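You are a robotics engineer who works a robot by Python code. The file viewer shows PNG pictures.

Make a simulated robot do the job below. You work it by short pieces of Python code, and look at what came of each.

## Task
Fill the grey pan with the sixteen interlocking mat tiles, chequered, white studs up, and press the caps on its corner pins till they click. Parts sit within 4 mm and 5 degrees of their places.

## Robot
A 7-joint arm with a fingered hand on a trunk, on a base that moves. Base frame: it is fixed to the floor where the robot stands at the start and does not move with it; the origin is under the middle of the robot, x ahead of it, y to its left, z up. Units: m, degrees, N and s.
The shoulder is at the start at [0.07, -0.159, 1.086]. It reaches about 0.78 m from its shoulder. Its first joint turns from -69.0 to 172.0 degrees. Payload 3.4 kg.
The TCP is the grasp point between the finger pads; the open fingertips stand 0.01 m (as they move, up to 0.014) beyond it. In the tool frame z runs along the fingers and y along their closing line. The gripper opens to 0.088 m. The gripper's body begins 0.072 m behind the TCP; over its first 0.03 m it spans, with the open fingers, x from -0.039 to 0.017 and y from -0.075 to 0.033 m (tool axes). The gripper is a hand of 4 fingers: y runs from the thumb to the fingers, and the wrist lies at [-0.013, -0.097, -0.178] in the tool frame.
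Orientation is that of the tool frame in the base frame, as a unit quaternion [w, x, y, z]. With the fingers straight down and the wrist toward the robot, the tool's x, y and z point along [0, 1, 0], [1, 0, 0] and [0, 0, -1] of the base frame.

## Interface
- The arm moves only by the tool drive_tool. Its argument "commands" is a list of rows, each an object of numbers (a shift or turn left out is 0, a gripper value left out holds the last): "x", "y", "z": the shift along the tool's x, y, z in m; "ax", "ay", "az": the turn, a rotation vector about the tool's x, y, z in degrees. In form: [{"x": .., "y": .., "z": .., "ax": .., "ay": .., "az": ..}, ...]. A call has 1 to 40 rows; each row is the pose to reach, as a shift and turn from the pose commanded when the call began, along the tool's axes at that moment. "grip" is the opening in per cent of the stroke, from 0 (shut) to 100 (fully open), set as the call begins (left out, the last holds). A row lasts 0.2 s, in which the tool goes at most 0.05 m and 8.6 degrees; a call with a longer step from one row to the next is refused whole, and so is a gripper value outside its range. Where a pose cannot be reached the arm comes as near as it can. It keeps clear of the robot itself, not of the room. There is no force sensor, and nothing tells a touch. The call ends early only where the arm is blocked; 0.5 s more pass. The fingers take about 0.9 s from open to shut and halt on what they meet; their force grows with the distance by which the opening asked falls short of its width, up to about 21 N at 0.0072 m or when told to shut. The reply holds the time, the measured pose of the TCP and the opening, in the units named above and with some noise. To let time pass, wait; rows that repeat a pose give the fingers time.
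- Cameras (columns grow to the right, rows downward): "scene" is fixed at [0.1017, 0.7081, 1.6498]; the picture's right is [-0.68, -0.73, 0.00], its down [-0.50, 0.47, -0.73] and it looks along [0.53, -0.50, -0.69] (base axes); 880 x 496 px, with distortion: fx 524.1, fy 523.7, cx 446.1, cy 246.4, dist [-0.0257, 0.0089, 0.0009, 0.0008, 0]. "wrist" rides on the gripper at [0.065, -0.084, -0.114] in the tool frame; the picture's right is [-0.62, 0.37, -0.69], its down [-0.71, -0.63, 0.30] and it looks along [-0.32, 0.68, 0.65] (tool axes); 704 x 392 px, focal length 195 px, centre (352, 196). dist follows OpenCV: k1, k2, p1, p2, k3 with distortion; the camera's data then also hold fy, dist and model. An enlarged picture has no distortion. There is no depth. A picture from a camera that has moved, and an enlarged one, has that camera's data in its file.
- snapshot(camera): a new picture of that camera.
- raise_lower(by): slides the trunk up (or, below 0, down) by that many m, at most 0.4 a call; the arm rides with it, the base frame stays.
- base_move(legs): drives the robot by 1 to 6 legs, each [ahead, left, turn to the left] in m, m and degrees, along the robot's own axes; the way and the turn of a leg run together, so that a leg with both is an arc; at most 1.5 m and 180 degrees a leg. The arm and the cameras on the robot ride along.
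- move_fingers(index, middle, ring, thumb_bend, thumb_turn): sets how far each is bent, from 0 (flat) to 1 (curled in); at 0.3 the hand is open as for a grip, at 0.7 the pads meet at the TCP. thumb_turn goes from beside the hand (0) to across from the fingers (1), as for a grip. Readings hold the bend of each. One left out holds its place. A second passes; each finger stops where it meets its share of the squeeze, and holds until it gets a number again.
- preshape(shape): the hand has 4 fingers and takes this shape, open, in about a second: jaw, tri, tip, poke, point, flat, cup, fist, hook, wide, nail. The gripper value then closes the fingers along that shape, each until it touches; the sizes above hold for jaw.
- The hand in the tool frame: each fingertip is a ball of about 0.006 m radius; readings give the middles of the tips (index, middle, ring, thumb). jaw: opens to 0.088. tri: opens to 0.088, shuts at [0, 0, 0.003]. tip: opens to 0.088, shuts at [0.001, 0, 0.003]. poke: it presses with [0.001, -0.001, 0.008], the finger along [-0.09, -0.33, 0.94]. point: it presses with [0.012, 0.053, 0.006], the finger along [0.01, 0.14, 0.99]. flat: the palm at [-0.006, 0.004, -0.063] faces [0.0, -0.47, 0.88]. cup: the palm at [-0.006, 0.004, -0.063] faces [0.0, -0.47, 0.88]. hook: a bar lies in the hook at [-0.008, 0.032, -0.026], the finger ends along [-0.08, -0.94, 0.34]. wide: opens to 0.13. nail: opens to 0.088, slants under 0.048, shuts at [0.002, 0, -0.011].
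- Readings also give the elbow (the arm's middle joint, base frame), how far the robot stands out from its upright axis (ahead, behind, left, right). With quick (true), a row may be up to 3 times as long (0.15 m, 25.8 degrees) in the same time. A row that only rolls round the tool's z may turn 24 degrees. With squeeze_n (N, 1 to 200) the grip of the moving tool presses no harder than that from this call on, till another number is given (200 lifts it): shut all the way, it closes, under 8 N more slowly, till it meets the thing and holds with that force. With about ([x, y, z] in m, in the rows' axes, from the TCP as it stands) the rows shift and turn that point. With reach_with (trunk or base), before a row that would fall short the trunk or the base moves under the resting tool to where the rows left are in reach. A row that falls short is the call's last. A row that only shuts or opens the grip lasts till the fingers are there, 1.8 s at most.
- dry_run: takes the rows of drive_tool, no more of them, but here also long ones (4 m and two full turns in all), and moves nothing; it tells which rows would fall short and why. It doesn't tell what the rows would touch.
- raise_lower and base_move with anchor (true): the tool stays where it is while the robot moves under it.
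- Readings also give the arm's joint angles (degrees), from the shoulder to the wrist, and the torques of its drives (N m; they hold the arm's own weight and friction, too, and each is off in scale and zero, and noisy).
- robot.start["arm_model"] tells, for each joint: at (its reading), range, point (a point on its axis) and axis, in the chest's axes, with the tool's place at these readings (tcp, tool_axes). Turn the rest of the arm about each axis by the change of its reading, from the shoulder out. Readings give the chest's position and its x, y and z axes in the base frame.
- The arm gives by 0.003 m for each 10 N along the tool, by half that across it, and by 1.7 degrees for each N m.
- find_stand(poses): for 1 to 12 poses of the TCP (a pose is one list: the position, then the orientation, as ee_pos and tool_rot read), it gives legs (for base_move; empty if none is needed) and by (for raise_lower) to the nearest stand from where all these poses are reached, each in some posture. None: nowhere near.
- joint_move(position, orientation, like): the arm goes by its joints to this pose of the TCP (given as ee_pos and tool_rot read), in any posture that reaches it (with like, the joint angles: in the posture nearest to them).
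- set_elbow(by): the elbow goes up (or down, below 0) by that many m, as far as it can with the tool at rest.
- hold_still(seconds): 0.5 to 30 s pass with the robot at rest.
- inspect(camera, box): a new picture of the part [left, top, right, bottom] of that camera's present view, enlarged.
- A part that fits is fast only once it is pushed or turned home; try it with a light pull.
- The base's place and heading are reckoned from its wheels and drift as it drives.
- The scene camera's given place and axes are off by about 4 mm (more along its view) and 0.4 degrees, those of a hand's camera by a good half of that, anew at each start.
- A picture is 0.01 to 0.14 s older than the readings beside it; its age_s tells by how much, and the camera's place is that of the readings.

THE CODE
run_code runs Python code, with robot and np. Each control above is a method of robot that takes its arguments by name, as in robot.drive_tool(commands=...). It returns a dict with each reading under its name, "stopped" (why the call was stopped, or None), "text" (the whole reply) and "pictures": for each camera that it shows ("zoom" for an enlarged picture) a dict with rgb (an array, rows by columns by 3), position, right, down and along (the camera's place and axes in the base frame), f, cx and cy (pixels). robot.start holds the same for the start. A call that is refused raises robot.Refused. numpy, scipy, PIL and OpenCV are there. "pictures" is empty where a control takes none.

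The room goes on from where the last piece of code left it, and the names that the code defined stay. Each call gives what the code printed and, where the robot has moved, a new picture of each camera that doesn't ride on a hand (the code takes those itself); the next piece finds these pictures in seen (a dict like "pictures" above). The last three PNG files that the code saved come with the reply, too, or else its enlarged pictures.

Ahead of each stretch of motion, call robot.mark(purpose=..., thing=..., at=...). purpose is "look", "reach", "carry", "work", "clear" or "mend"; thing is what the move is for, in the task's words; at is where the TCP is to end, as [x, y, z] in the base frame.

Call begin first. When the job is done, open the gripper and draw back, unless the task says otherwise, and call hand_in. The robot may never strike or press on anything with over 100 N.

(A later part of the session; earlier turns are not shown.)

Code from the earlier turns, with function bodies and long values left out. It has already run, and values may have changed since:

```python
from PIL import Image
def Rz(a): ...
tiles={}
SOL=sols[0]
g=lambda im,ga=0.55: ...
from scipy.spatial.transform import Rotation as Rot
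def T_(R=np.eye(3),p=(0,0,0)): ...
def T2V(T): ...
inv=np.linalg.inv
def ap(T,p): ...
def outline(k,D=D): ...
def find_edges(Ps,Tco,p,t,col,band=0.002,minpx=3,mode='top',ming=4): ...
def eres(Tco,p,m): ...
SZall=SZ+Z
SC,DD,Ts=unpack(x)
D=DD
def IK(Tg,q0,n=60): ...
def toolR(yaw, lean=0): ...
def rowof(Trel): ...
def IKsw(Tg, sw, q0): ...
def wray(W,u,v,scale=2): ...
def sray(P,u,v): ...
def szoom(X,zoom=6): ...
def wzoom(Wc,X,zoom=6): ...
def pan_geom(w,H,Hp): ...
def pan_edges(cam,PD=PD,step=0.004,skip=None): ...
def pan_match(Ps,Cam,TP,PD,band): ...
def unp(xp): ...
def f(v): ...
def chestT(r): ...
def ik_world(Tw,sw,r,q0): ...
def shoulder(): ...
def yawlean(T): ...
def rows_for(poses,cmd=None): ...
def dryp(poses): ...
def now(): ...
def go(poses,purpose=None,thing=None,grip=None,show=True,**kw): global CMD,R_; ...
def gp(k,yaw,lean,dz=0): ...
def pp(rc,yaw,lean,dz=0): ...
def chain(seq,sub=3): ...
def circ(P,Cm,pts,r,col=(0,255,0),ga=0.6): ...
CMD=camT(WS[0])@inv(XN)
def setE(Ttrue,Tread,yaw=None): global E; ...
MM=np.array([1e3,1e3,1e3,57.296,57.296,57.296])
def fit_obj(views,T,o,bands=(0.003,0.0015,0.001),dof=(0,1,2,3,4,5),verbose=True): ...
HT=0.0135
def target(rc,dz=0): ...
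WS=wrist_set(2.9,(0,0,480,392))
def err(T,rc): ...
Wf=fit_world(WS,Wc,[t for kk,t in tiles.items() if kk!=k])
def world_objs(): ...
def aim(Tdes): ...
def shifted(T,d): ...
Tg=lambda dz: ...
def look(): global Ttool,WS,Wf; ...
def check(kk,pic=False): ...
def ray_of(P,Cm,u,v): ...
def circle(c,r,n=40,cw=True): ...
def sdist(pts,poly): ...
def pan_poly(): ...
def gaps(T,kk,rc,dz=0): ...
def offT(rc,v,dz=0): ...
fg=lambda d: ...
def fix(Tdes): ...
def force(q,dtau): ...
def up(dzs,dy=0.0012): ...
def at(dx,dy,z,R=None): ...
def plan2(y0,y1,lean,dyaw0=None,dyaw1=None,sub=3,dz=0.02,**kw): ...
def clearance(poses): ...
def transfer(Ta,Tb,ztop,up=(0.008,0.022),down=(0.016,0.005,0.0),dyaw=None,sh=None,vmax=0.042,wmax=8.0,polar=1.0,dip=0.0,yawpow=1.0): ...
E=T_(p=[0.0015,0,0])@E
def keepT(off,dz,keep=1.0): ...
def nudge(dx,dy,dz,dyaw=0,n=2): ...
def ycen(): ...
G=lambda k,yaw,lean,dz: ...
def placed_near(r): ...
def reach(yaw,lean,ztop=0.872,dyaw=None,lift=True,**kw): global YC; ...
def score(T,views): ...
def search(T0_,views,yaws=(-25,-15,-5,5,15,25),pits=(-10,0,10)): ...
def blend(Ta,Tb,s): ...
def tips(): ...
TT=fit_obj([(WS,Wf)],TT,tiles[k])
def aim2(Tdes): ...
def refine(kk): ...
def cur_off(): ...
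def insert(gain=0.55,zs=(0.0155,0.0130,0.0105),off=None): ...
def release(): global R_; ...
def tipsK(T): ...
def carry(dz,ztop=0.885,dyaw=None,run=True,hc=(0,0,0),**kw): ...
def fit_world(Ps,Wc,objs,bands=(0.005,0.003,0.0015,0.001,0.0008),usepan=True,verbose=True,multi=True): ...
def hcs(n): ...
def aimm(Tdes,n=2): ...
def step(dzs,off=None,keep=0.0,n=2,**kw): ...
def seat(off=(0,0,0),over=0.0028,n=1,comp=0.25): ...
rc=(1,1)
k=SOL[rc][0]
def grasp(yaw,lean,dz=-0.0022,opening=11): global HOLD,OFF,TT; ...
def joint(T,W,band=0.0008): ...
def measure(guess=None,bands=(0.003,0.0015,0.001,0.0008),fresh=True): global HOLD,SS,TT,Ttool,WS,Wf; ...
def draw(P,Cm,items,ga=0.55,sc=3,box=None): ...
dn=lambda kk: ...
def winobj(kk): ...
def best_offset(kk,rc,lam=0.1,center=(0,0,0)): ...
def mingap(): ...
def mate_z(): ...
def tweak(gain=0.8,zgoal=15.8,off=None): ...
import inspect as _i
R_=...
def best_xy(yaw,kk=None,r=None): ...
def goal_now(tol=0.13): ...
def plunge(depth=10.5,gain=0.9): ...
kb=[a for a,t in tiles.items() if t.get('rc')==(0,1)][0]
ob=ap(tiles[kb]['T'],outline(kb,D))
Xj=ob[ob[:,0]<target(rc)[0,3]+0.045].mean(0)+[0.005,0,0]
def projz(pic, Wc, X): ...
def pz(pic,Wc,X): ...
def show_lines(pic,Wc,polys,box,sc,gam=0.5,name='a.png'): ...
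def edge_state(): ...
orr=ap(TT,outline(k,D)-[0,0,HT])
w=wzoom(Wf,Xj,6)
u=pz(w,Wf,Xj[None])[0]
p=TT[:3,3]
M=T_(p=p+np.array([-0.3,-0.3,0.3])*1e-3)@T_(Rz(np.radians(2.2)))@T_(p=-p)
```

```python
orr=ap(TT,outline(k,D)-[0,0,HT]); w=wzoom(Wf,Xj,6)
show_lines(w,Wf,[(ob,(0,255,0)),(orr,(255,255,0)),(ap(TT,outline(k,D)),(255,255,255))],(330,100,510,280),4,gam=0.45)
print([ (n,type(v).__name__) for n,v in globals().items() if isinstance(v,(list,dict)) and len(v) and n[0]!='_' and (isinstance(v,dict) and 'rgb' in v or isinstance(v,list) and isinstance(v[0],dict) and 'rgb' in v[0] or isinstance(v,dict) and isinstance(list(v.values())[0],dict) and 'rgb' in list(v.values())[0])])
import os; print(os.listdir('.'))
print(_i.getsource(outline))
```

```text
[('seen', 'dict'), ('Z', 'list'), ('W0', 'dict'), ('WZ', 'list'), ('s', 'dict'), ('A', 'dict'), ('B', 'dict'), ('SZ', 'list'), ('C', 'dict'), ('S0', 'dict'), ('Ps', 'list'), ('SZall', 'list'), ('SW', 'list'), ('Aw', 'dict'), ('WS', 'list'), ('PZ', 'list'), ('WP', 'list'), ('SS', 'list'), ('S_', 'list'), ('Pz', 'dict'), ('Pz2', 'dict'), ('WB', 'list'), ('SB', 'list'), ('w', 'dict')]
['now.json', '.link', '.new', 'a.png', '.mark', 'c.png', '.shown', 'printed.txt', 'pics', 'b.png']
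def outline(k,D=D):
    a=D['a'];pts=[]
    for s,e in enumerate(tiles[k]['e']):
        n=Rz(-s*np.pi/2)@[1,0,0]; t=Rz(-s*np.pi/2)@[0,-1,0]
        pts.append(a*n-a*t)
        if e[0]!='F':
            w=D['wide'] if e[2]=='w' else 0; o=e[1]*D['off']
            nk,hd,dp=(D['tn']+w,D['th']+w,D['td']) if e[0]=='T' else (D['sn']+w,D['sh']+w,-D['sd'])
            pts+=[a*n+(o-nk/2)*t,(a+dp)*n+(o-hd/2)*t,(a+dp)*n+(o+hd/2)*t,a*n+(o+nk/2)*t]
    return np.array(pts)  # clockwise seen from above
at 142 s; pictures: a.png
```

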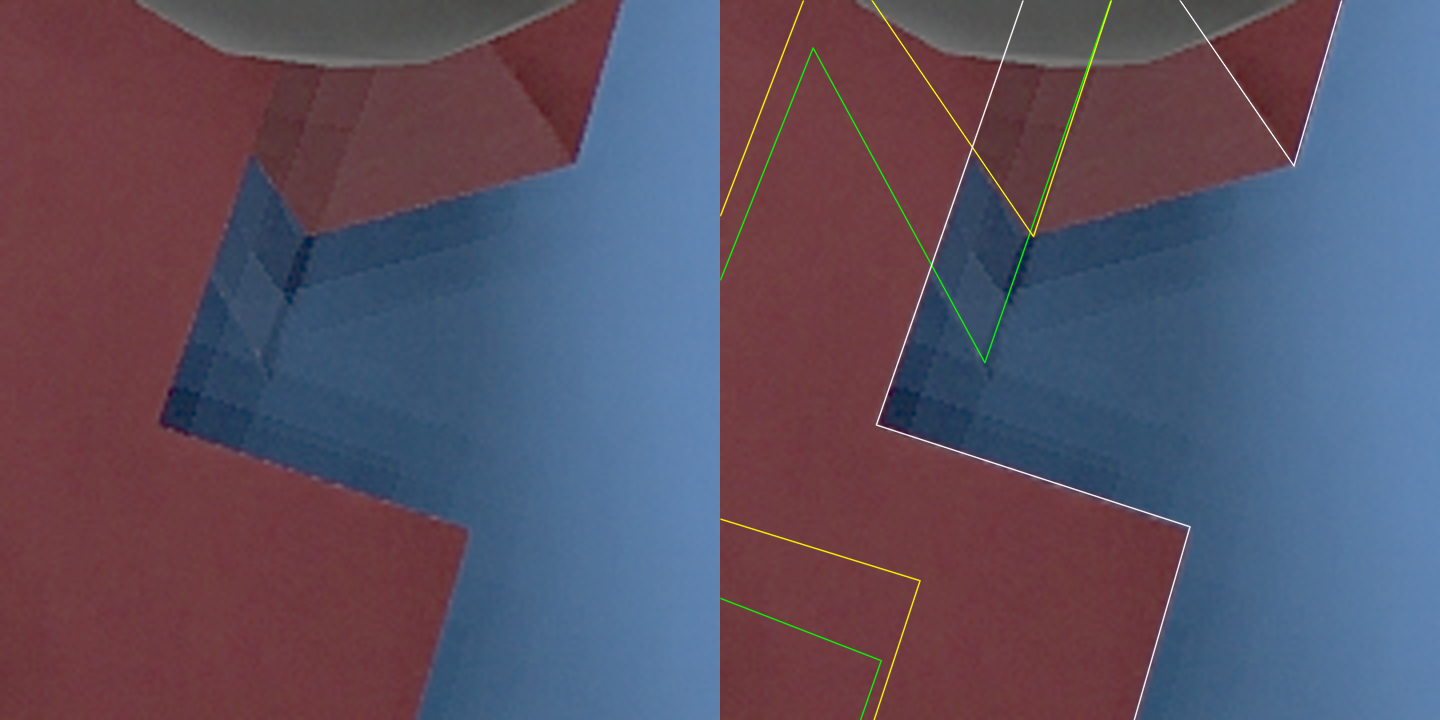

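```python
def seg_res(Ps,Cm,T,kk,band=0.0015):
    t=tiles[kk]; m=find_edges(Ps,inv(Cm)@T,t['p'],t['t'],t['col'],band); r=eres(inv(Cm)@T,t['p'],m)
    # mm outward per px
    oc=np.cross([0,0,1],t['t'][m[0]]); p2=t['p'].copy(); p2[m[0]]+=oc*1e-4; k_=(eres(inv(Cm)@T,p2,m)-r)/0.1
    d=-r/k_; seg=np.repeat(np.arange(len(t['cs'])),t['cs'])[m[0]]; o=outline(kk,D)
    for s_ in range(len(o)):
        v=d[seg==s_]
        if len(v): print('  ',(o[s_,:2]*1e3).round(0),(o[(s_+1)%len(o),:2]*1e3).round(0),len(v),'out %.2f'%np.median(v),np.std(v).round(2))
for kk in (kb,k):
    T0=T_(p=[[1.057,0.926,0.795,0.664][kk[0]],[-0.208,-0.339,-0.47,-0.601][kk[1]],0.846]); best=None
    for yw in (-4,-2,0,2,4):
      for dx in (-0.003,0.003):
        for dy in (-0.003,0.003):
          T=fit_obj([(SZall[:18],SC)],shifted(T0@T_(Rz(np.radians(yw))),[dx,dy,0]),tiles[kk],bands=(0.005,0.003,0.0015,0.001),dof=(0,1,5),verbose=False); sc=score(T,[(SZall[:18],SC)]) if kk==k else (np.abs(eres(inv(SC)@T,tiles[kk]['p'],find_edges(SZall[:18],inv(SC)@T,tiles[kk]['p'],tiles[kk]['t'],tiles[kk]['col'],0.001)))<0.7).sum()
          if best is None or sc>best[0]: best=(sc,T)
    print(kk,best[0],T2V(inv(T0)@best[1])*MM); seg_res(SZall[:18],SC,best[1],kk)
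print('now red, wrist'); seg_res(WS,Wf,TT,k)
print('now blue, wrist'); seg_res(WS,Wf,tiles[kb]['T'],kb)
print('now blue, scene'); seg_res([szoom(tiles[kb]['T'][:3,3],6)],SC,tiles[kb]['T'],kb)
```

```text
(2, 0) 252 [-0.0497  0.0579  0.      0.      0.     -0.0412]
   [50. 50.] [50. -8.] 19 out -0.06 0.03
   [50. -8.] [38. -4.] 4 out -0.07 0.03
   [38. -4.] [ 38. -24.] 6 out -0.15 0.04
   [ 38. -24.] [ 50. -20.] 4 out -0.06 0.06
   [ 50. -20.] [ 50. -50.] 9 out -0.04 0.03
   [ 50. -50.] [ -8. -50.] 19 out -0.02 0.02
   [ -8. -50.] [ -4. -38.] 4 out -0.05 0.5
   [ -4. -38.] [-24. -38.] 6 out -0.06 0.03
   [-24. -38.] [-20. -50.] 4 out 0.12 0.03
   [-20. -50.] [-50. -50.] 9 out -0.07 0.02
   [-50. -50.] [-50.  -6.] 14 out -0.12 0.18
   [-50.  -6.] [-38. -10.] 4 out -0.10 0.02
   [-38. -10.] [-38.  10.] 6 out -0.06 0.05
   [-38.  10.] [-50.   6.] 4 out 0.07 0.04
   [-50.   6.] [-50.  50.] 14 out -0.11 0.03
   [-50.  50.] [-20.  50.] 10 out -0.03 0.03
   [-20.  50.] [-24.  62.] 4 out -0.10 0.02
   [-24.  62.] [-4. 62.] 6 out -0.02 0.01
   [-4. 62.] [-9. 50.] 4 out 0.01 0.02
   [-9. 50.] [50. 50.] 19 out 0.00 0.03
(1, 1) 250 [ 0.0222 -0.2057  0.      0.      0.     -0.024 ]
   [50. 50.] [50. -8.] 19 out 0.05 0.03
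   [50. -8.] [38. -4.] 4 out 0.10 0.2
   [38. -4.] [ 38. -24.] 6 out 0.02 0.04
   [ 38. -24.] [ 50. -20.] 4 out 0.12 0.08
   [ 50. -20.] [ 50. -50.] 9 out 0.06 0.05
   [ 50. -50.] [ -3. -50.] 17 out 0.01 0.03
   [ -3. -50.] [  1. -62.] 4 out 0.00 0.02
   [  1. -62.] [-29. -62.] 9 out 0.10 0.03
   [-29. -62.] [-25. -50.] 4 out 0.01 0.03
   [-25. -50.] [-50. -50.] 8 out 0.04 0.04
   [-50. -50.] [-50. -20.] 9 out 0.06 0.32
   [-50. -20.] [-38. -24.] 4 out 0.00 0.02
   [-38. -24.] [-38.  -4.] 6 out 0.04 0.04
   [-38.  -4.] [-50.  -8.] 4 out 0.10 0.27
   [-50.  -8.] [-50.  50.] 19 out 0.05 0.04
   [-50.  50.] [-11.  50.] 12 out 0.04 0.03
   [-11.  50.] [-15.  38.] 4 out 0.10 0.01
   [-15.  38.] [15. 38.] 10 out 0.02 0.03
   [15. 38.] [11. 50.] 4 out -0.00 0.02
   [11. 50.] [50. 50.] 12 out 0.03 0.02
now red, wrist
   [50. 50.] [50. -8.] 1 out 0.01 0.0
   [38. -4.] [ 38. -24.] 4 out 0.03 0.02
   [ 38. -24.] [ 50. -20.] 4 out -0.02 0.03
   [ 50. -20.] [ 50. -50.] 7 out 0.03 0.04
   [ 50. -50.] [ -3. -50.] 8 out 0.03 0.32
   [ -3. -50.] [  1. -62.] 4 out 0.02 0.01
   [  1. -62.] [-29. -62.] 9 out 0.01 0.01
   [-29. -62.] [-25. -50.] 4 out -0.02 0.01
   [-25. -50.] [-50. -50.] 8 out 0.01 0.01
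   [-50. -50.] [-50. -20.] 9 out 0.03 0.01
   [-50. -20.] [-38. -24.] 4 out -0.00 0.01
   [-38. -24.] [-38.  -4.] 6 out 0.02 0.02
   [-38.  -4.] [-50.  -8.] 4 out -0.05 0.02
   [-50.  -8.] [-50.  50.] 19 out 0.01 0.02
   [-50.  50.] [-11.  50.] 12 out 0.03 0.03
   [-11.  50.] [-15.  38.] 4 out 0.43 0.43
   [-15.  38.] [15. 38.] 2 out -0.03 0.03
   [11. 50.] [50. 50.] 1 out -0.05 0.0
now blue, wrist
   [50. 50.] [50. -8.] 5 out -0.05 0.07
   [50. -8.] [38. -4.] 4 out -0.03 0.02
   [38. -4.] [ 38. -24.] 6 out -0.08 0.03
   [ 38. -24.] [ 50. -20.] 3 out -0.07 0.03
   [ 50. -20.] [ 50. -50.] 8 out 0.00 0.04
   [ 50. -50.] [ -8. -50.] 19 out 0.05 0.11
   [ -8. -50.] [ -4. -38.] 4 out -0.24 0.04
   [ -4. -38.] [-24. -38.] 6 out -0.08 0.09
   [-24. -38.] [-20. -50.] 4 out -0.10 0.02
   [-20. -50.] [-50. -50.] 6 out 0.02 0.01
   [-50. -50.] [-50.  -6.] 6 out -0.04 0.03
   [-50.  -6.] [-38. -10.] 4 out 0.05 0.05
   [-38. -10.] [-38.  10.] 6 out -0.00 0.04
   [-38.  10.] [-50.   6.] 4 out -0.07 0.09
   [-50.   6.] [-50.  50.] 12 out -0.06 0.14
now blue, scene
   [50. 50.] [50. -8.] 19 out -0.09 0.02
   [50. -8.] [38. -4.] 4 out -0.20 0.02
   [38. -4.] [ 38. -24.] 6 out -0.11 0.02
   [ 38. -24.] [ 50. -20.] 4 out -0.11 0.02
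   [ 50. -20.] [ 50. -50.] 9 out -0.17 0.02
   [ 50. -50.] [ -8. -50.] 19 out -0.15 0.03
   [ -8. -50.] [ -4. -38.] 4 out -0.11 0.03
   [ -4. -38.] [-24. -38.] 6 out -0.22 0.04
   [-24. -38.] [-20. -50.] 4 out -0.05 0.05
   [-20. -50.] [-50. -50.] 9 out -0.24 0.03
   [-50. -50.] [-50.  -6.] 14 out -0.12 0.02
   [-50.  -6.] [-38. -10.] 4 out 0.07 0.02
   [-38. -10.] [-38.  10.] 5 out -0.20 0.01
at 142 s; pictures: 1173_zoom.png
```

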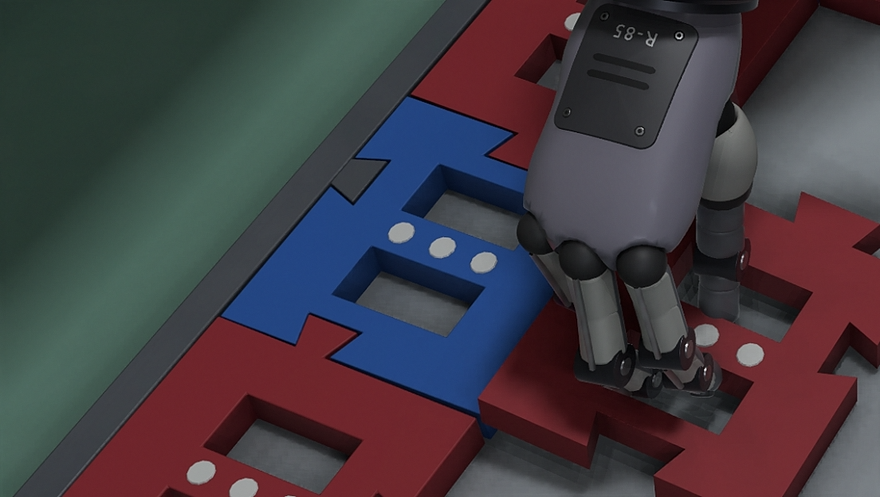

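```python
def about(p,rv,d=(0,0,0)): return T_(p=np.array(p)+np.array(d)*1e-3)@T_(Rot.from_rotvec(np.radians(rv)).as_matrix())@T_(p=-np.array(p))
pc_=target(rc)[:3,3]+[0.038,-0.023,0]
P=[about(pc_,np.array([-3.2,5.0,0])*s,np.array([0.2,0,-0.6])*s)@now() for s in (0.5,1.0)]
print(dryp(P),clearance(P))
go(P,'carry','mat tile',show=False); measure(); print(cur_off().round(2),mingap(),mate_z(),tipsK(TT)); print(edge_state())
```

```text
every row is in reach 0.07088056321851595
 hand-cmd [-0.1  -0.61  1.04  0.1  -0.1   0.28] slip [ 0.25  0.08 -0.49 -0.07 -1.35  0.84] n 163 176
 TILE (1, 1) [-0.88  1.34  9.52 -3.46 -4.49  2.58]  wrist only [-1.    1.11  9.82] tq [14.19, -0.68, 5.27, -0.94]
[-0.02  0.71  2.58] -2.7391955843610076 (np.float64(10.35689099220738), np.float64(16.458451554165144)) [[6.8, 12.8, 2.0], [-9.0, 11.1, 2.9], [-1.4, -15.2, 1.1]]
[[47.5, 52.4, -3.2], [50.0, -4.7, 0.4], [37.9, -1.2, -0.8], [38.8, -22.1, 0.5], [50.5, -17.5, 1.2], [51.8, -46.6, 3.0]]
at 143 s; pictures: scene, a.png
```

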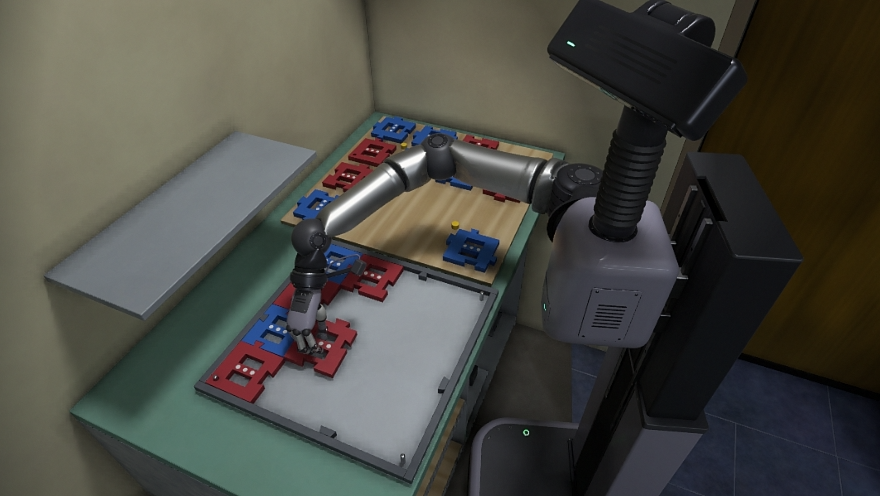

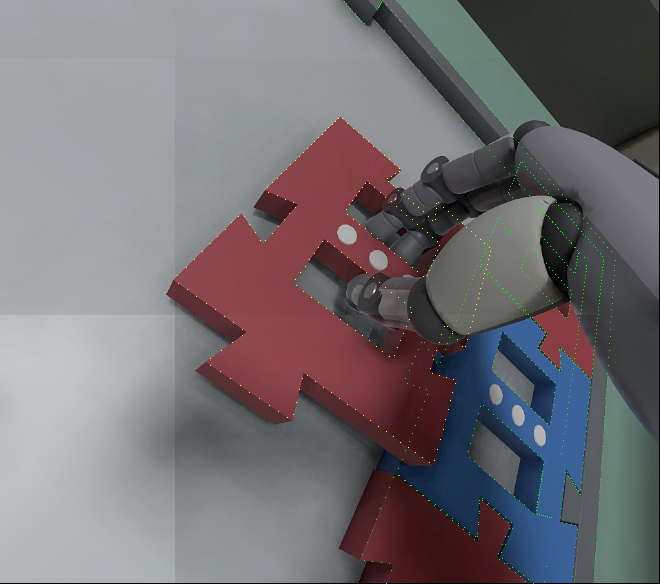

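```python
p=TT[:3,3]
P=[about(p,[0,0,a],d)@now() for a,d in ((-0.9,(-0.7,-0.2,-0.2)),(-1.6,(-0.9,-0.8,-0.5)),(-2.2,(-0.9,-1.4,-0.8)),(-2.5,(-0.9,-2.0,-1.0)))]
go(P,'carry','mat tile',show=False); measure(); print(cur_off().round(2),mingap(),mate_z(),tipsK(TT)); print(edge_state())
```

```text
hand-cmd [ 0.33 -0.18  0.39  0.07 -0.26 -0.13] slip [-0.26  0.02 -0.12  0.74 -0.58  1.04] n 163 176
 TILE (1, 1) [-2.36 -0.23  9.07 -2.76 -5.14  1.57]  wrist only [-2.54 -0.47  9.4 ] tq [13.69, -0.16, 5.56, -0.76]
[-1.39 -0.74  1.57] -0.7618172041025407 (np.float64(11.130452757737608), np.float64(15.968701650660112)) [[6.4, 12.5, 0.8], [-7.7, 10.2, 3.5], [-0.9, -14.1, 0.5]]
[[47.0, 50.2, -2.4], [48.5, -7.0, 0.4], [36.4, -3.3, -0.8], [37.0, -24.2, 0.2], [48.8, -19.8, 1.1], [49.5, -49.0, 2.5]]
at 144 s; pictures: scene, a.png
```

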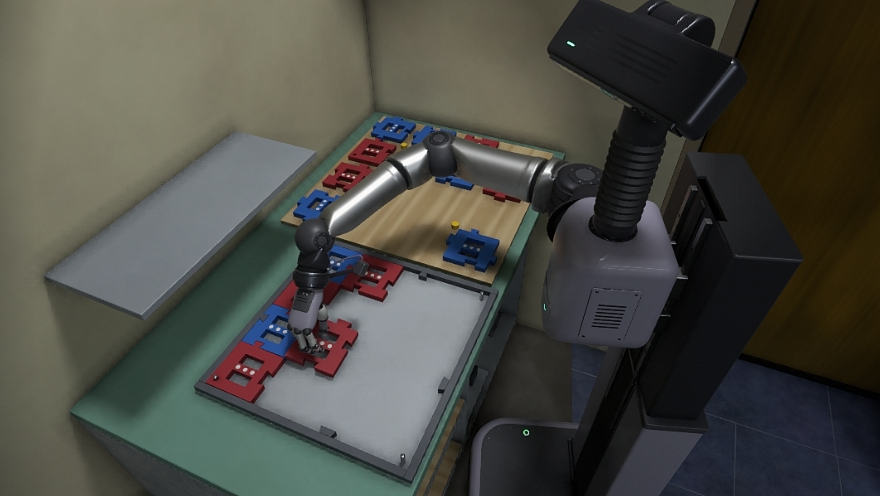

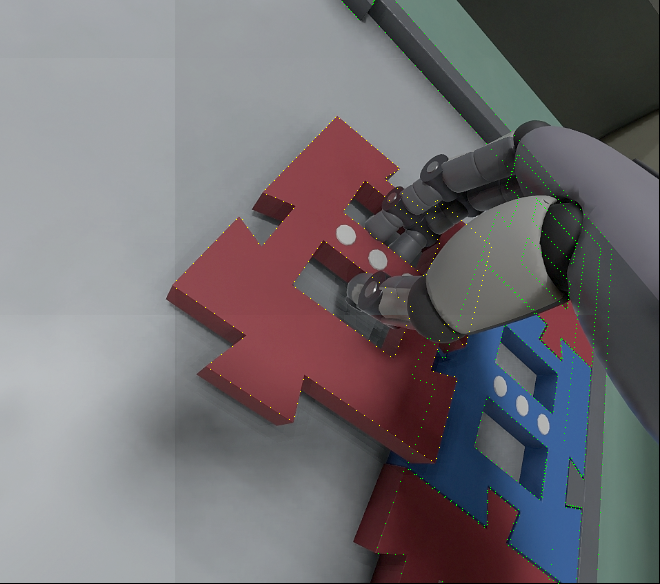

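```python
p=TT[:3,3]
P=[about(p,[0,0,a],d)@now() for a,d in ((-0.6,(0.2,-0.2,-0.1)),(-1.1,(0.3,-0.4,-0.3)),(-1.5,(0.3,-0.5,-0.4)))]
go(P,'carry','mat tile',show=False); measure(); print(cur_off().round(2),mingap(),mate_z(),tipsK(TT)); print(edge_state())
```

```text
hand-cmd [-0.13 -0.99  0.65 -0.01  0.01 -0.07] slip [ 0.36 -0.03 -0.33  0.4  -0.6   1.59] n 164 179
 TILE (1, 1) [-1.26 -1.58  8.08 -2.42 -5.38  1.62]  wrist only [-1.41 -1.78  8.34] tq [13.82, -0.14, 5.62, -0.63]
[-0.24 -2.02  1.62] -0.08466490645660323 (np.float64(10.569813134695405), np.float64(14.918556744434985)) [[6.8, 12.0, 0.4], [-9.0, 11.3, 2.3], [-2.0, -13.6, 0.7]]
[[48.1, 48.9, -2.9], [49.6, -8.2, -0.4], [37.6, -4.5, -1.7], [38.1, -25.5, -0.8], [50.0, -21.0, 0.2], [50.7, -50.2, 1.4]]
at 146 s; pictures: scene, a.png
```

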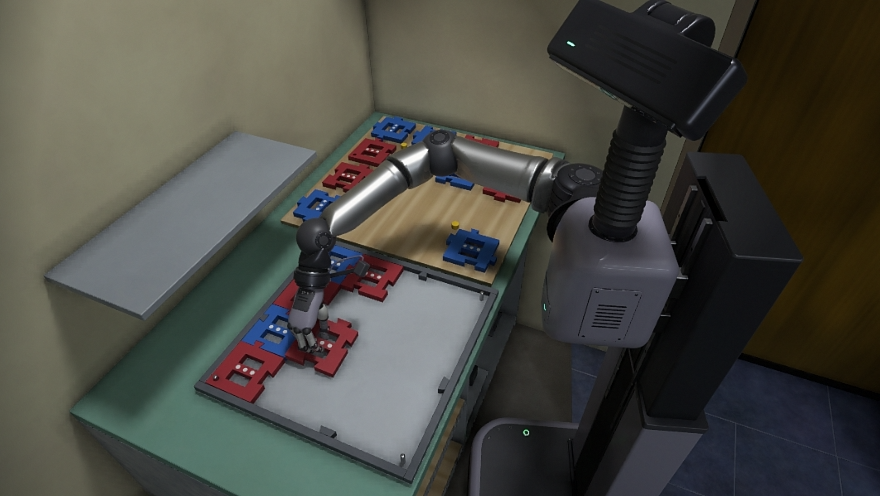

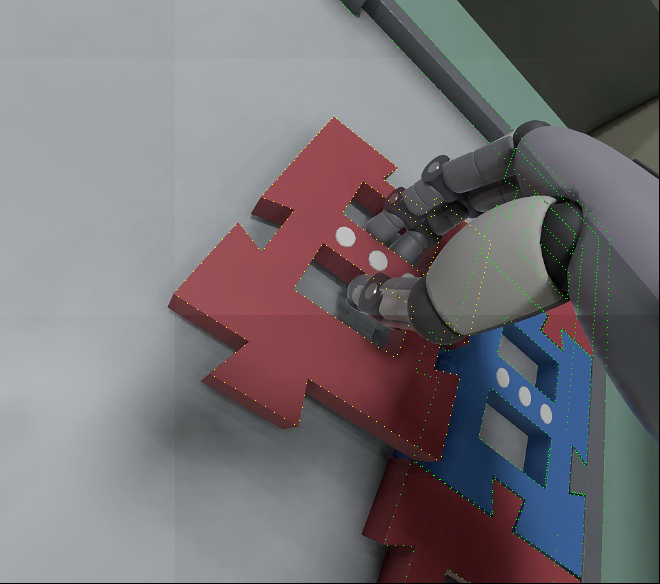

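```python
pj=target(rc)[:3,3]+[0.043,-0.015,0]
P=[about(pj,r_,d)@now() for r_,d in (((0.3,0.5,0.2),(-0.3,1.2,-0.3)),((1.2,1.8,0.5),(-0.4,1.9,-2.5)),((2.3,3.5,0.6),(-0.3,2.0,-7.0)))]
go(P,'carry','mat tile',show=False); measure(); print(cur_off().round(2),mingap(),mate_z(),tipsK(TT)); print(edge_state())
```

```text
hand-cmd [-0.41 -0.84  0.63  0.29 -0.26  0.02] slip [-0.38 -0.15 -0.37 -0.08 -1.96 -2.4 ] n 169 180
 TILE (1, 1) [-1.19 -0.45  3.88 -0.37 -4.16 -0.25]  wrist only [-1.61 -0.93  4.44] tq [13.04, -0.73, 5.5, -0.31]
[-0.4  -0.52 -0.25] 0.05350087132981944 (np.float64(6.674852459068292), np.float64(7.8234237480829805)) [[6.4, 11.3, -1.3], [-7.3, 11.8, 2.3], [-1.5, -13.4, 2.1]]
[[49.5, 48.9, -6.3], [49.3, -8.3, -5.9], [37.3, -4.2, -6.8], [37.2, -25.2, -6.7], [49.2, -21.2, -5.9], [49.1, -50.4, -5.7]]
at 147 s; pictures: scene, a.png
```

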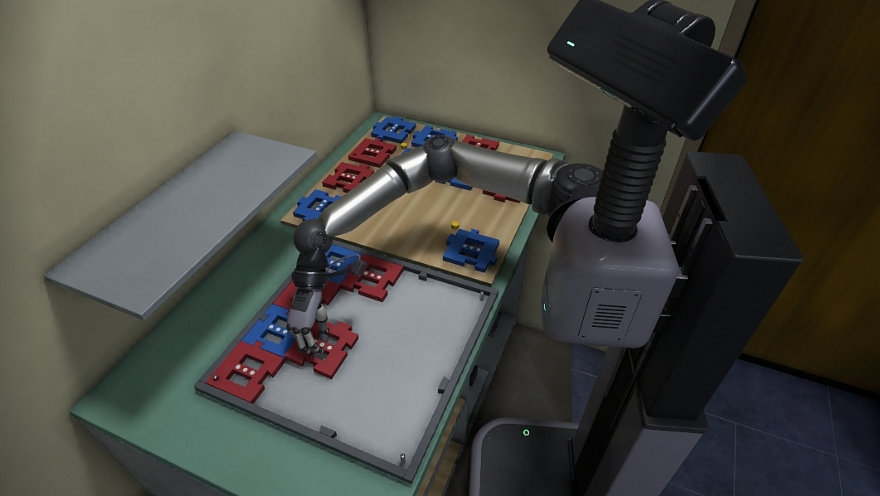

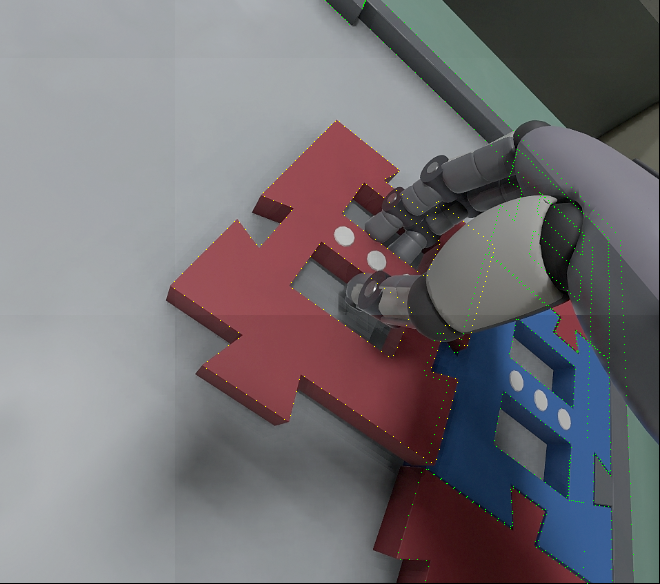

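```python
P=[shifted(now(),np.array(d)*1e-3) for d in ((0.5,0.2,-3.5),(1.2,0.6,-6.8))]
go(P,'carry','mat tile',show=False); measure(); print(cur_off().round(2),mingap(),mate_z(),tipsK(TT)); print(edge_state())
```

```text
hand-cmd [ 0.59 -1.38 -0.94  0.09 -0.28 -0.09] slip [ 0.33 -0.06  1.23  0.19  4.04 -0.1 ] n 170 181
 TILE (1, 1) [-0.42 -0.5   0.03  0.06 -0.14 -0.28]  wrist only [-0.58 -0.74  0.32] tq [11.24, -1.09, 3.89, -0.42]
[-0.4  -0.49 -0.28] 0.08649591118238649 (np.float64(0.09914463317417521), np.float64(0.21120793815931904)) [[6.0, 11.6, 0.4], [-8.5, 10.5, 4.0], [-1.5, -13.5, 1.2]]
[[49.5, 48.9, -13.3], [49.2, -8.3, -13.4], [37.3, -4.2, -13.4], [37.2, -25.2, -13.4], [49.2, -21.2, -13.4], [49.0, -50.4, -13.4]]
at 148 s; pictures: scene, a.png
```

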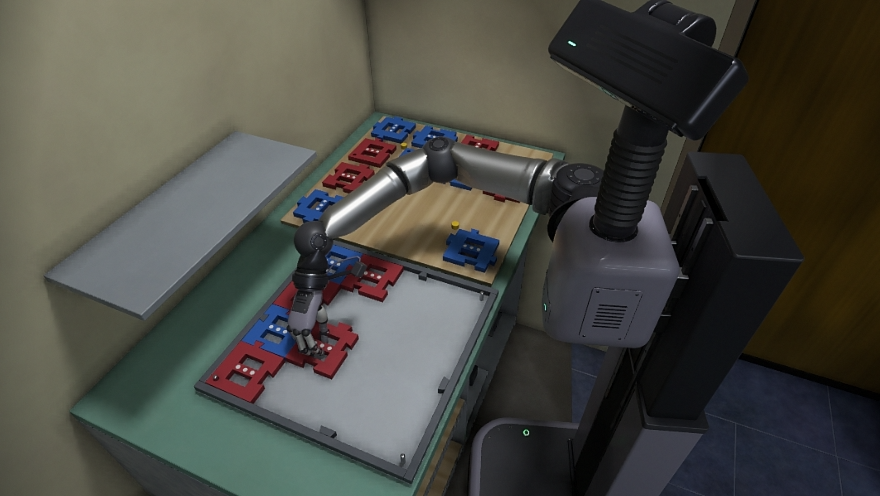

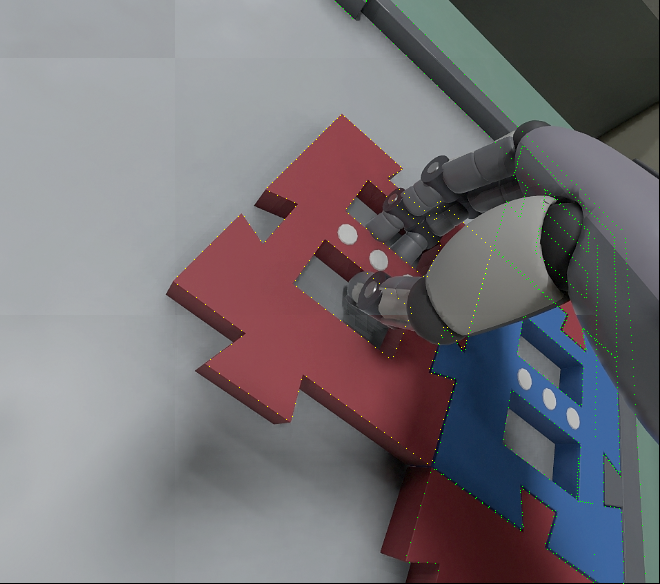

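```python
release(); prev=k; prc=rc
rc=(3,0); k=SOL[rc][0]; print(k,SOL[rc],tiles[k]['e'],tiles[k]['col']); YC=ycen(); print(YC,yawlean(now()))
for lean in (3,7):
    plan2(-90,90,lean,dyaw0=-180,dyaw1=180,dz=0.029)
    plan2(-90,90,lean,dyaw0=-180,dyaw1=180,dz=0.029,polar=0.5)
print(best_offset(k,rc),fg(gaps(offT(rc,(0,0,0)),k,rc)))
```

```text
released [0.63, 0.65, 1.0, 0.61, 1.0] [[0.0067, 0.0139], [-0.0072, 0.0108], [-0.0023, -0.0183]]
(1, 2) ((1, 2), 2) [('F', 0, 0), ('F', 0, 0), ('S', 1, 'n'), ('T', 0, 'w')] B
-0.0016249999999999997 (np.float64(90.38769935605266), np.float64(-10.875423547723006))
(-90, 90, 3) 29 29 clear -0.003 0.012 would fall short: row 10, 13 (row 10: the arm is stretched; short by 0.015 m and 236.0 degrees; another posture of the arm reaches the last pose; with reach_with the robot looks for a place from which
(-90, 90, 3) 29 29 clear -0.003 0.037 would fall short: row 10, 13 (row 10: the arm is stretched; short by 0.015 m and 236.0 degrees; another posture of the arm reaches the last pose; with reach_with the robot looks for a place from which
(-90, 90, 7) 29 29 clear -0.008 0.009 would fall short: row 10, 13, 18 (row 10: the arm is stretched; short by 0.015 m and 234.0 degrees; another posture of the arm reaches the last pose; with reach_with the robot looks for a place from w
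(-90, 90, 7) 29 29 clear -0.008 0.041 would fall short: row 10, 13 (row 10: the arm is stretched; short by 0.015 m and 234.0 degrees; another posture of the arm reaches the last pose; with reach_with the robot looks for a place from which
[ 0.0463 -0.0456 -0.0002] {'pan': 0.85, 'pin': 1.0}
at 149 s; pictures: scene
```

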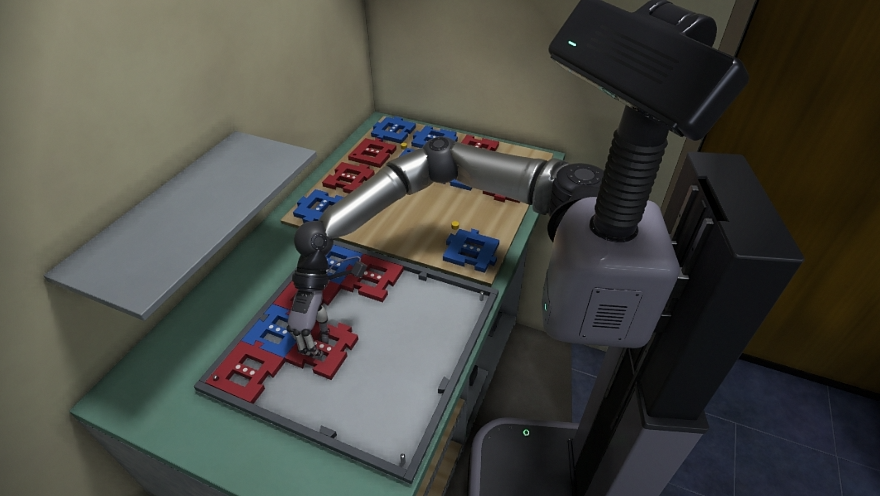

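```python
def reachP(yaw,lean,ztop=0.872,dyaw=None,lift=True,**kw):
    u=up([0.004,0.011]) if lift else []
    return u+transfer(u[-1] if u else now(),G(k,yaw,lean,0.016),ztop,up=(0.008,) if lift else (),down=(0.005,0.0015,0),dyaw=dyaw,**kw)
print(R_['joint angles'],R_['elbow'],shoulder())
for lean in (3,):
  for polar in (0,0.3):
    P=reachP(-90,lean,dyaw=-180,polar=polar); print(lean,polar,len(P),round(clearance(P),3),robot.dry_run(commands=rows_for(P))['text'])
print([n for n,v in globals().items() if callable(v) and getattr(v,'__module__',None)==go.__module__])
```

```text
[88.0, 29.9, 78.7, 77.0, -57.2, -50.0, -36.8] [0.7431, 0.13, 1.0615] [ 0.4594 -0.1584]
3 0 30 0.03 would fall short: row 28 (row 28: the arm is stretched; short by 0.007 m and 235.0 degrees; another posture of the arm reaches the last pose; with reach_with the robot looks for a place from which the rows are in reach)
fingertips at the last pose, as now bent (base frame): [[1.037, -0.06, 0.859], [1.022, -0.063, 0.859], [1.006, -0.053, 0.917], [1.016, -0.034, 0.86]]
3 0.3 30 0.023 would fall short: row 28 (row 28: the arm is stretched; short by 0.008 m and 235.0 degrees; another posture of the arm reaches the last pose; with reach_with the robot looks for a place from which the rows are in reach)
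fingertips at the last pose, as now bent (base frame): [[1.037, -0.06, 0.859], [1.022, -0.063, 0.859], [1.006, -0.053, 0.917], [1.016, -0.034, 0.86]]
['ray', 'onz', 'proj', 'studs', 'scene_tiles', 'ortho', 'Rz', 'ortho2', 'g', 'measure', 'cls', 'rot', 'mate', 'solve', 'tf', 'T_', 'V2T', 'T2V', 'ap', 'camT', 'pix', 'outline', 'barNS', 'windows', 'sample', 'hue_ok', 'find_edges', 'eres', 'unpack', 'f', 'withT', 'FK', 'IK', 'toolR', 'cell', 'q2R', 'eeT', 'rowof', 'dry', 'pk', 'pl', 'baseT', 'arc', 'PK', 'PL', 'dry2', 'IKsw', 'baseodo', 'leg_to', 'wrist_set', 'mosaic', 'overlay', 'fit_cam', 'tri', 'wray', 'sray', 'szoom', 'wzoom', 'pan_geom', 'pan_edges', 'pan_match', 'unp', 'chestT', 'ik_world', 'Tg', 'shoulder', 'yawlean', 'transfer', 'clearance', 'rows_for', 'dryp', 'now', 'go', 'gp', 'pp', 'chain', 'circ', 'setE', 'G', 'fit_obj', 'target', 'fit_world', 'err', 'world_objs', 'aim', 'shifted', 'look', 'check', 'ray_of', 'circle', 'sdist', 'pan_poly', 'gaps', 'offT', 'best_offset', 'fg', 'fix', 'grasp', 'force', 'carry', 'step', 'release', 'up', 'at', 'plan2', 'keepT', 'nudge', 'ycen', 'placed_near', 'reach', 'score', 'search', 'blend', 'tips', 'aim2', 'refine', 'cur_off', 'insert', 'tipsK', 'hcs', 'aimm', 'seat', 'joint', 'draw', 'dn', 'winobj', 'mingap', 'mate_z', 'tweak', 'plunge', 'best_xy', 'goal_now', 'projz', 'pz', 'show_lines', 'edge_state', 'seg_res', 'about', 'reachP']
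at 149 s; pictures: scene
```

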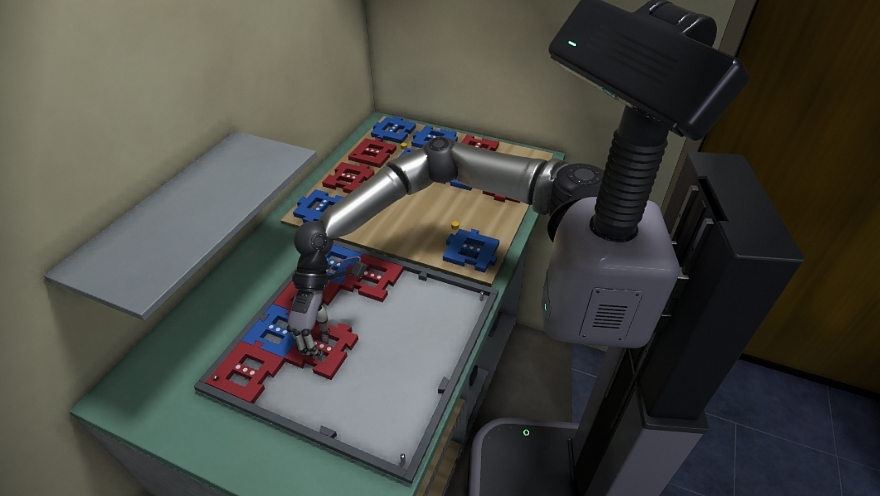

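```python
q=np.array(R_['joint angles']); Cc=inv(E@chestT(R_))
P=reachP(-90,3,dyaw=-180,polar=0)
for i,T in enumerate(P):
    q,e=IK(Cc@T,q)
    if i%4==0 or i>24: print(i,q.round(0),round(e,4))
for lean in (0,3,8):
  for sw in (-40,-20,0,20,40,60,80):
    qq=IKsw(Cc@G(k,-90,lean,0),sw,q); print(lean,sw,None if qq is None else qq.round(0))
```

```text
0 [ 88.  32.  79.  79. -57. -50. -37.] 0.0
4 [ 93.  36.  77.  82. -60. -47. -27.] 0.0
8 [103.  45.  64.  88. -75. -35.   6.] 0.0
12 [113.  53.  51.  90. -97. -36.  43.] 0.0
16 [ 118.   60.   45.   88. -110.  -47.   68.] 0.0
20 [ 121.   66.   41.   82. -114.  -62.   83.] 0.0
24 [ 121.   69.   39.   71. -111.  -75.   95.] 0.0
25 [ 120.   70.   39.   68. -109.  -78.   98.] 0.0
26 [ 119.   69.   38.   65. -108.  -80.  100.] 0.0
27 [ 119.   69.   38.   63. -107.  -82.  101.] 0.0
28 [ 118.   69.   38.   63. -106.  -81.  101.] 0.0
29 [ 118.   69.   38.   63. -106.  -81.  102.] 0.0
0 -40 [111.  20. -49.  66.   6. -38.  70.]
0 -20 [119.  28. -36.  66. -24. -39.  87.]
0 0 [125.  38. -22.  66. -51. -46.  99.]
0 20 [129.  48.  -9.  66. -72. -55. 106.]
0 40 [129.  59.   8.  66. -90. -66. 108.]
0 60 [ 120.   70.   33.   66. -106.  -76.  106.]
0 80 [  88.   76.   81.   66. -122.  -86.  102.]
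3 -40 [109.  21. -48.  62.   4. -42.  70.]
3 -20 [117.  29. -35.  62. -24. -44.  84.]
3 0 [123.  38. -21.  62. -49. -50.  95.]
3 20 [126.  48.  -6.  62. -70. -58. 102.]
3 40 [125.  59.  12.  62. -88. -68. 104.]
3 60 [ 115.   68.   37.   62. -105.  -78.  103.]
3 80 [  87.   74.   81.   62. -122.  -88.   99.]
8 -40 [107.  23. -47.  55.   2. -50.  69.]
8 -20 [113.  30. -33.  55. -23. -51.  80.]
8 0 [118.  39. -18.  55. -46. -57.  90.]
8 20 [121.  48.  -2.  55. -67. -64.  95.]
8 40 [118.  57.  18.  55. -86. -73.  97.]
8 60 [ 108.   65.   44.   55. -103.  -82.   97.]
8 80 [  86.   70.   82.   55. -121.  -90.   93.]
at 149 s; pictures: none, as the robot has not moved
```

```python
def rows_for(poses,cmd=None):
    Ci=inv(CMD if cmd is None else cmd)@inv(E); rows=[rowof(Ci@T) for T in poses]; prev=np.zeros(3)
    for r in rows:
        v=np.array([r.get('ax',0),r.get('ay',0),r.get('az',0)]); a=np.linalg.norm(v)
        if a>60:
            v2=v*(a-360)/a
            if np.linalg.norm(v2-prev)<np.linalg.norm(v-prev): v=v2
        r['ax'],r['ay'],r['az']=[float(x) for x in v]; prev=v
    return rows
P=reachP(-90,5,dyaw=-180,polar=0); rr=rows_for(P); print(rr[-4:]); print(dryp(P),clearance(P))
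V=np.array([[r['ax'],r['ay'],r['az']] for r in rr]); print(np.linalg.norm(np.diff(V,axis=0),axis=1).round(1))
plan2(-90,90,5,dyaw0=-180,dyaw1=180,dz=0.029,polar=0.5)
```

```text
[{'x': -0.08213646142087672, 'y': -0.610986865114046, 'z': -0.06355628495780863, 'ax': -9.47637400447581, 'ay': -3.1358686467715713, 'az': 176.89687467488653}, {'x': -0.07639762440052245, 'y': -0.6190317141618752, 'z': -0.06177371438944235, 'ax': -9.257221851581, 'ay': -2.4099121556789367, 'az': 180.35104923606676}, {'x': -0.07705747982443656, 'y': -0.6191293131383833, 'z': -0.058337864384084614, 'ax': -9.257221851581, 'ay': -2.40991215567894, 'az': 180.35104923606676}, {'x': -0.07734027500611407, 'y': -0.6191711412711725, 'z': -0.05686535723893149, 'ax': -9.257221851581, 'ay': -2.40991215567894, 'az': 180.35104923606676}]
every row is in reach 0.028257507344738496
[0.  0.  3.5 6.2 7.7 7.7 7.7 7.7 7.7 7.7 7.7 7.7 7.7 7.7 7.7 7.7 7.7 7.7 7.7 7.7 7.7 7.8 7.8 7.8 7.8 6.3 3.5 0.  0. ]
(-90, 90, 5) 29 29 clear -0.005 0.039 every row is in reach
at 149 s; pictures: scene
```

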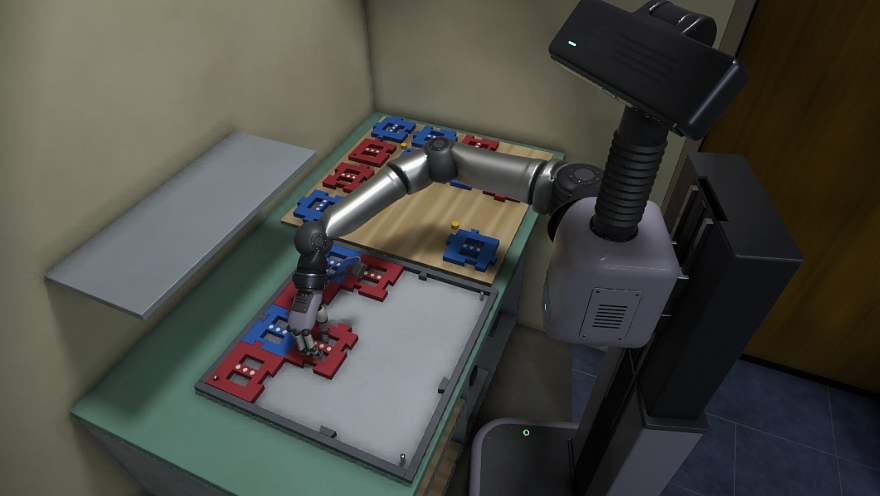

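```python
lean=5; reach(-90,lean,dyaw=-180,polar=0); placed_near(prc); check([a for a,t in tiles.items() if t.get('rc')==(0,2)][0]); look(); print(tipsK(tiles[k]['T']))
Image.fromarray(g(szoom(Xj,6)['rgb'],0.7)).save('a.png')
```

```text
30 every row is in reach 0.028 yc -0.0016249999999999997
t 155.8 ee-cmd [-0.5  2.5 -0.2] [-0.14  0.16  0.03] w 0.0192 q [117.0, 68.3, 40.6, 63.3, -107.2, -84.3, 101.3]
placed (1, 1) [-0.41  0.93 -0.46] n 252 med 0.05
placed (0, 1) [-0.44  0.16 -0.36] n 253 med 0.28
placed (0, 2) [-1.   -0.26 -0.19] n 242 med 0.08
 cam n 1171 inl 1096 med 0.22
 hand-cmd [-0.49 -0.9  -1.22 -0.15  0.15 -0.  ] table [-0.39  0.9   1.25] read-cmd [-1.4   3.71 -0.01 -0.18  0.15  0.06]
[[4.4, 14.4, -14.0], [-9.8, 13.1, -13.5], [-1.9, -18.0, -14.5]]
at 156 s; pictures: scene, a.png
```

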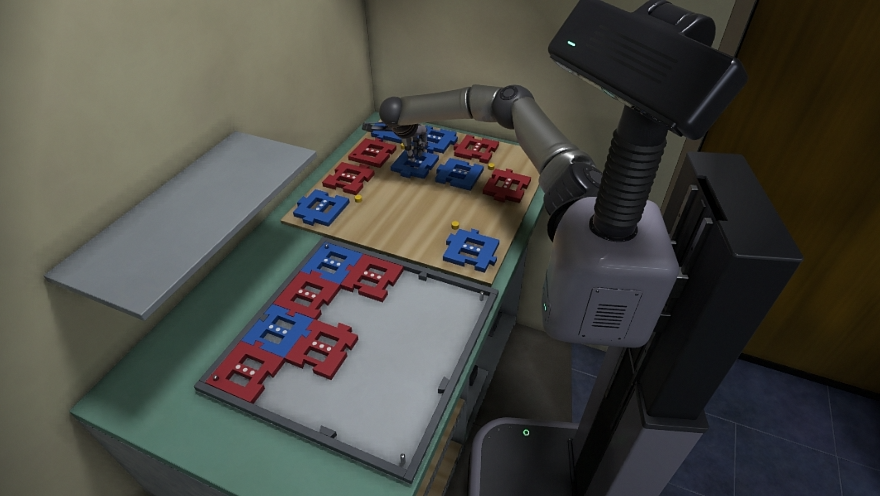

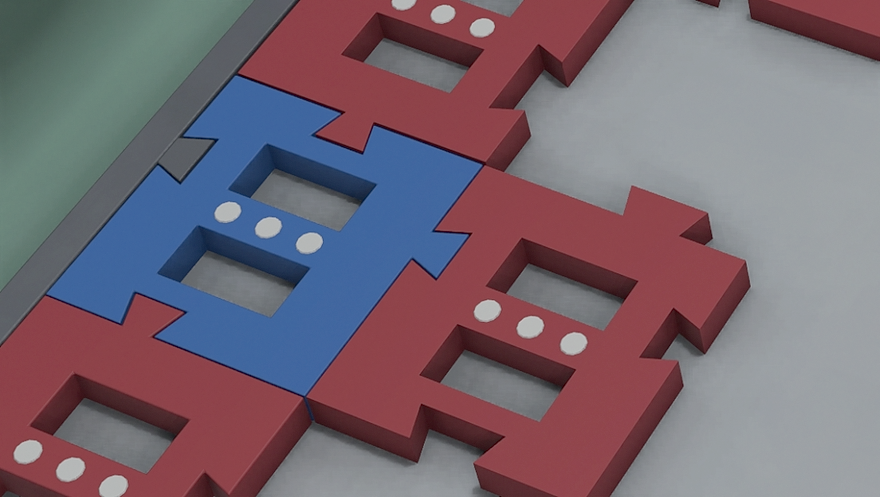

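```python
def up(dzs,dy=0.0012):
    T=now(); yv=toolR(yawlean(T)[0])@[0,1,0]
    return [shifted(T,np.array([0,0,z])+yv*np.clip((z-0.0045)*0.3,0,dy)) for z in dzs]
grasp(-90,lean,opening=13.5)
```

```text
cam n 1125 inl 1055 med 0.22
 hand-cmd [ 0.84 -0.52 -3.5  -0.56  0.36 -0.06] table [1.15 0.51 3.41] read-cmd [ 1.13  4.02 -1.24 -0.6   0.27 -0.04]
touch [ 0.7 -0.1 -5.7] h -0.0 tips [[6.5, 15.8, 3.3], [-7.8, 13.3, 2.2], [0.1, -16.6, 2.9]]
t 157.8 ee-cmd [-2.1  1.7 -2.8] [-0.35  0.06  0.14] w 0.0143 q [110.3, 67.5, 44.4, 60.7, -107.1, -81.9, 101.7]
 cam n 978 inl 937 med 0.2
 hand-cmd [-0.2  -1.42 -3.42 -0.38  0.17  0.07] table [0.11 1.41 3.43] read-cmd [-0.62  3.51 -2.49 -0.3   0.14  0.12]
held [-0.6 -0.8 -1.1] tips [[5.9, 10.1, 3.9], [-6.4, 11.0, 2.1], [0.5, -12.6, 3.1]] moved [ 0.1 -0.3 -0.4 -0.1 -0.   0.1] [0.68, 0.68, 0.99, 0.62, 1.0]
aim [ 0.05 -0.05 -0.  ] {'pan': 0.9, 'pin': 0.93}
at 158 s; pictures: scene, a.png
```

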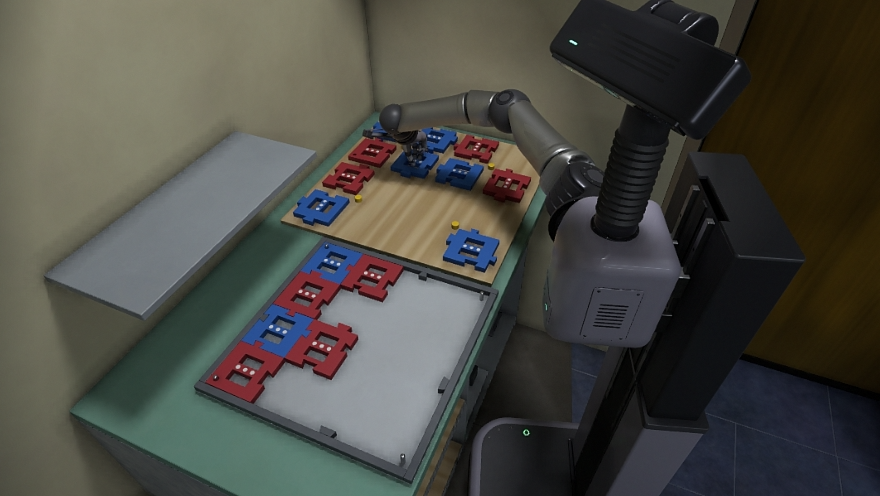

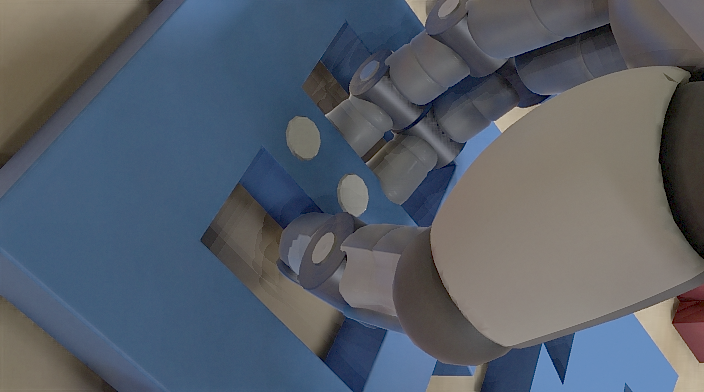

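```python
P=carry(0.029,dyaw=180,polar=0.5); print(cur_off().round(2),np.round(mate_z(),1))
```

```text
28 every row is in reach 0.039
t 163.9 ee-cmd [-3.5 -3.3  2.1] [0.32 0.13 0.15] w 0.0124 q [108.7, 9.2, 66.1, 112.3, -110.6, -36.1, 43.9]
 hand-cmd [-1.5  -0.8   0.96  0.18  0.09  0.08] slip [ 0.7  -0.42 -2.95  1.33  2.58 -2.67] n 145 144
 TILE (3, 0) [ 0.92 -0.43 25.22 -1.51 -2.49 -2.76]  wrist only [ 0.87 -0.62 25.62] tq [10.23, 0.6, 4.97, -1.84]
tips [[7.1, 12.3, 2.5], [-8.7, 11.4, 0.4], [-0.4, -14.5, 0.8]] hold [ 0.4 -0.4  1.8] {'pan': -0.63, 'pin': -2.44} elbow [0.6882, 0.2132, 1.1576]
[ 1.38 -0.73 -2.76] [21.8 25.1]
at 164 s; pictures: scene, a.png
```

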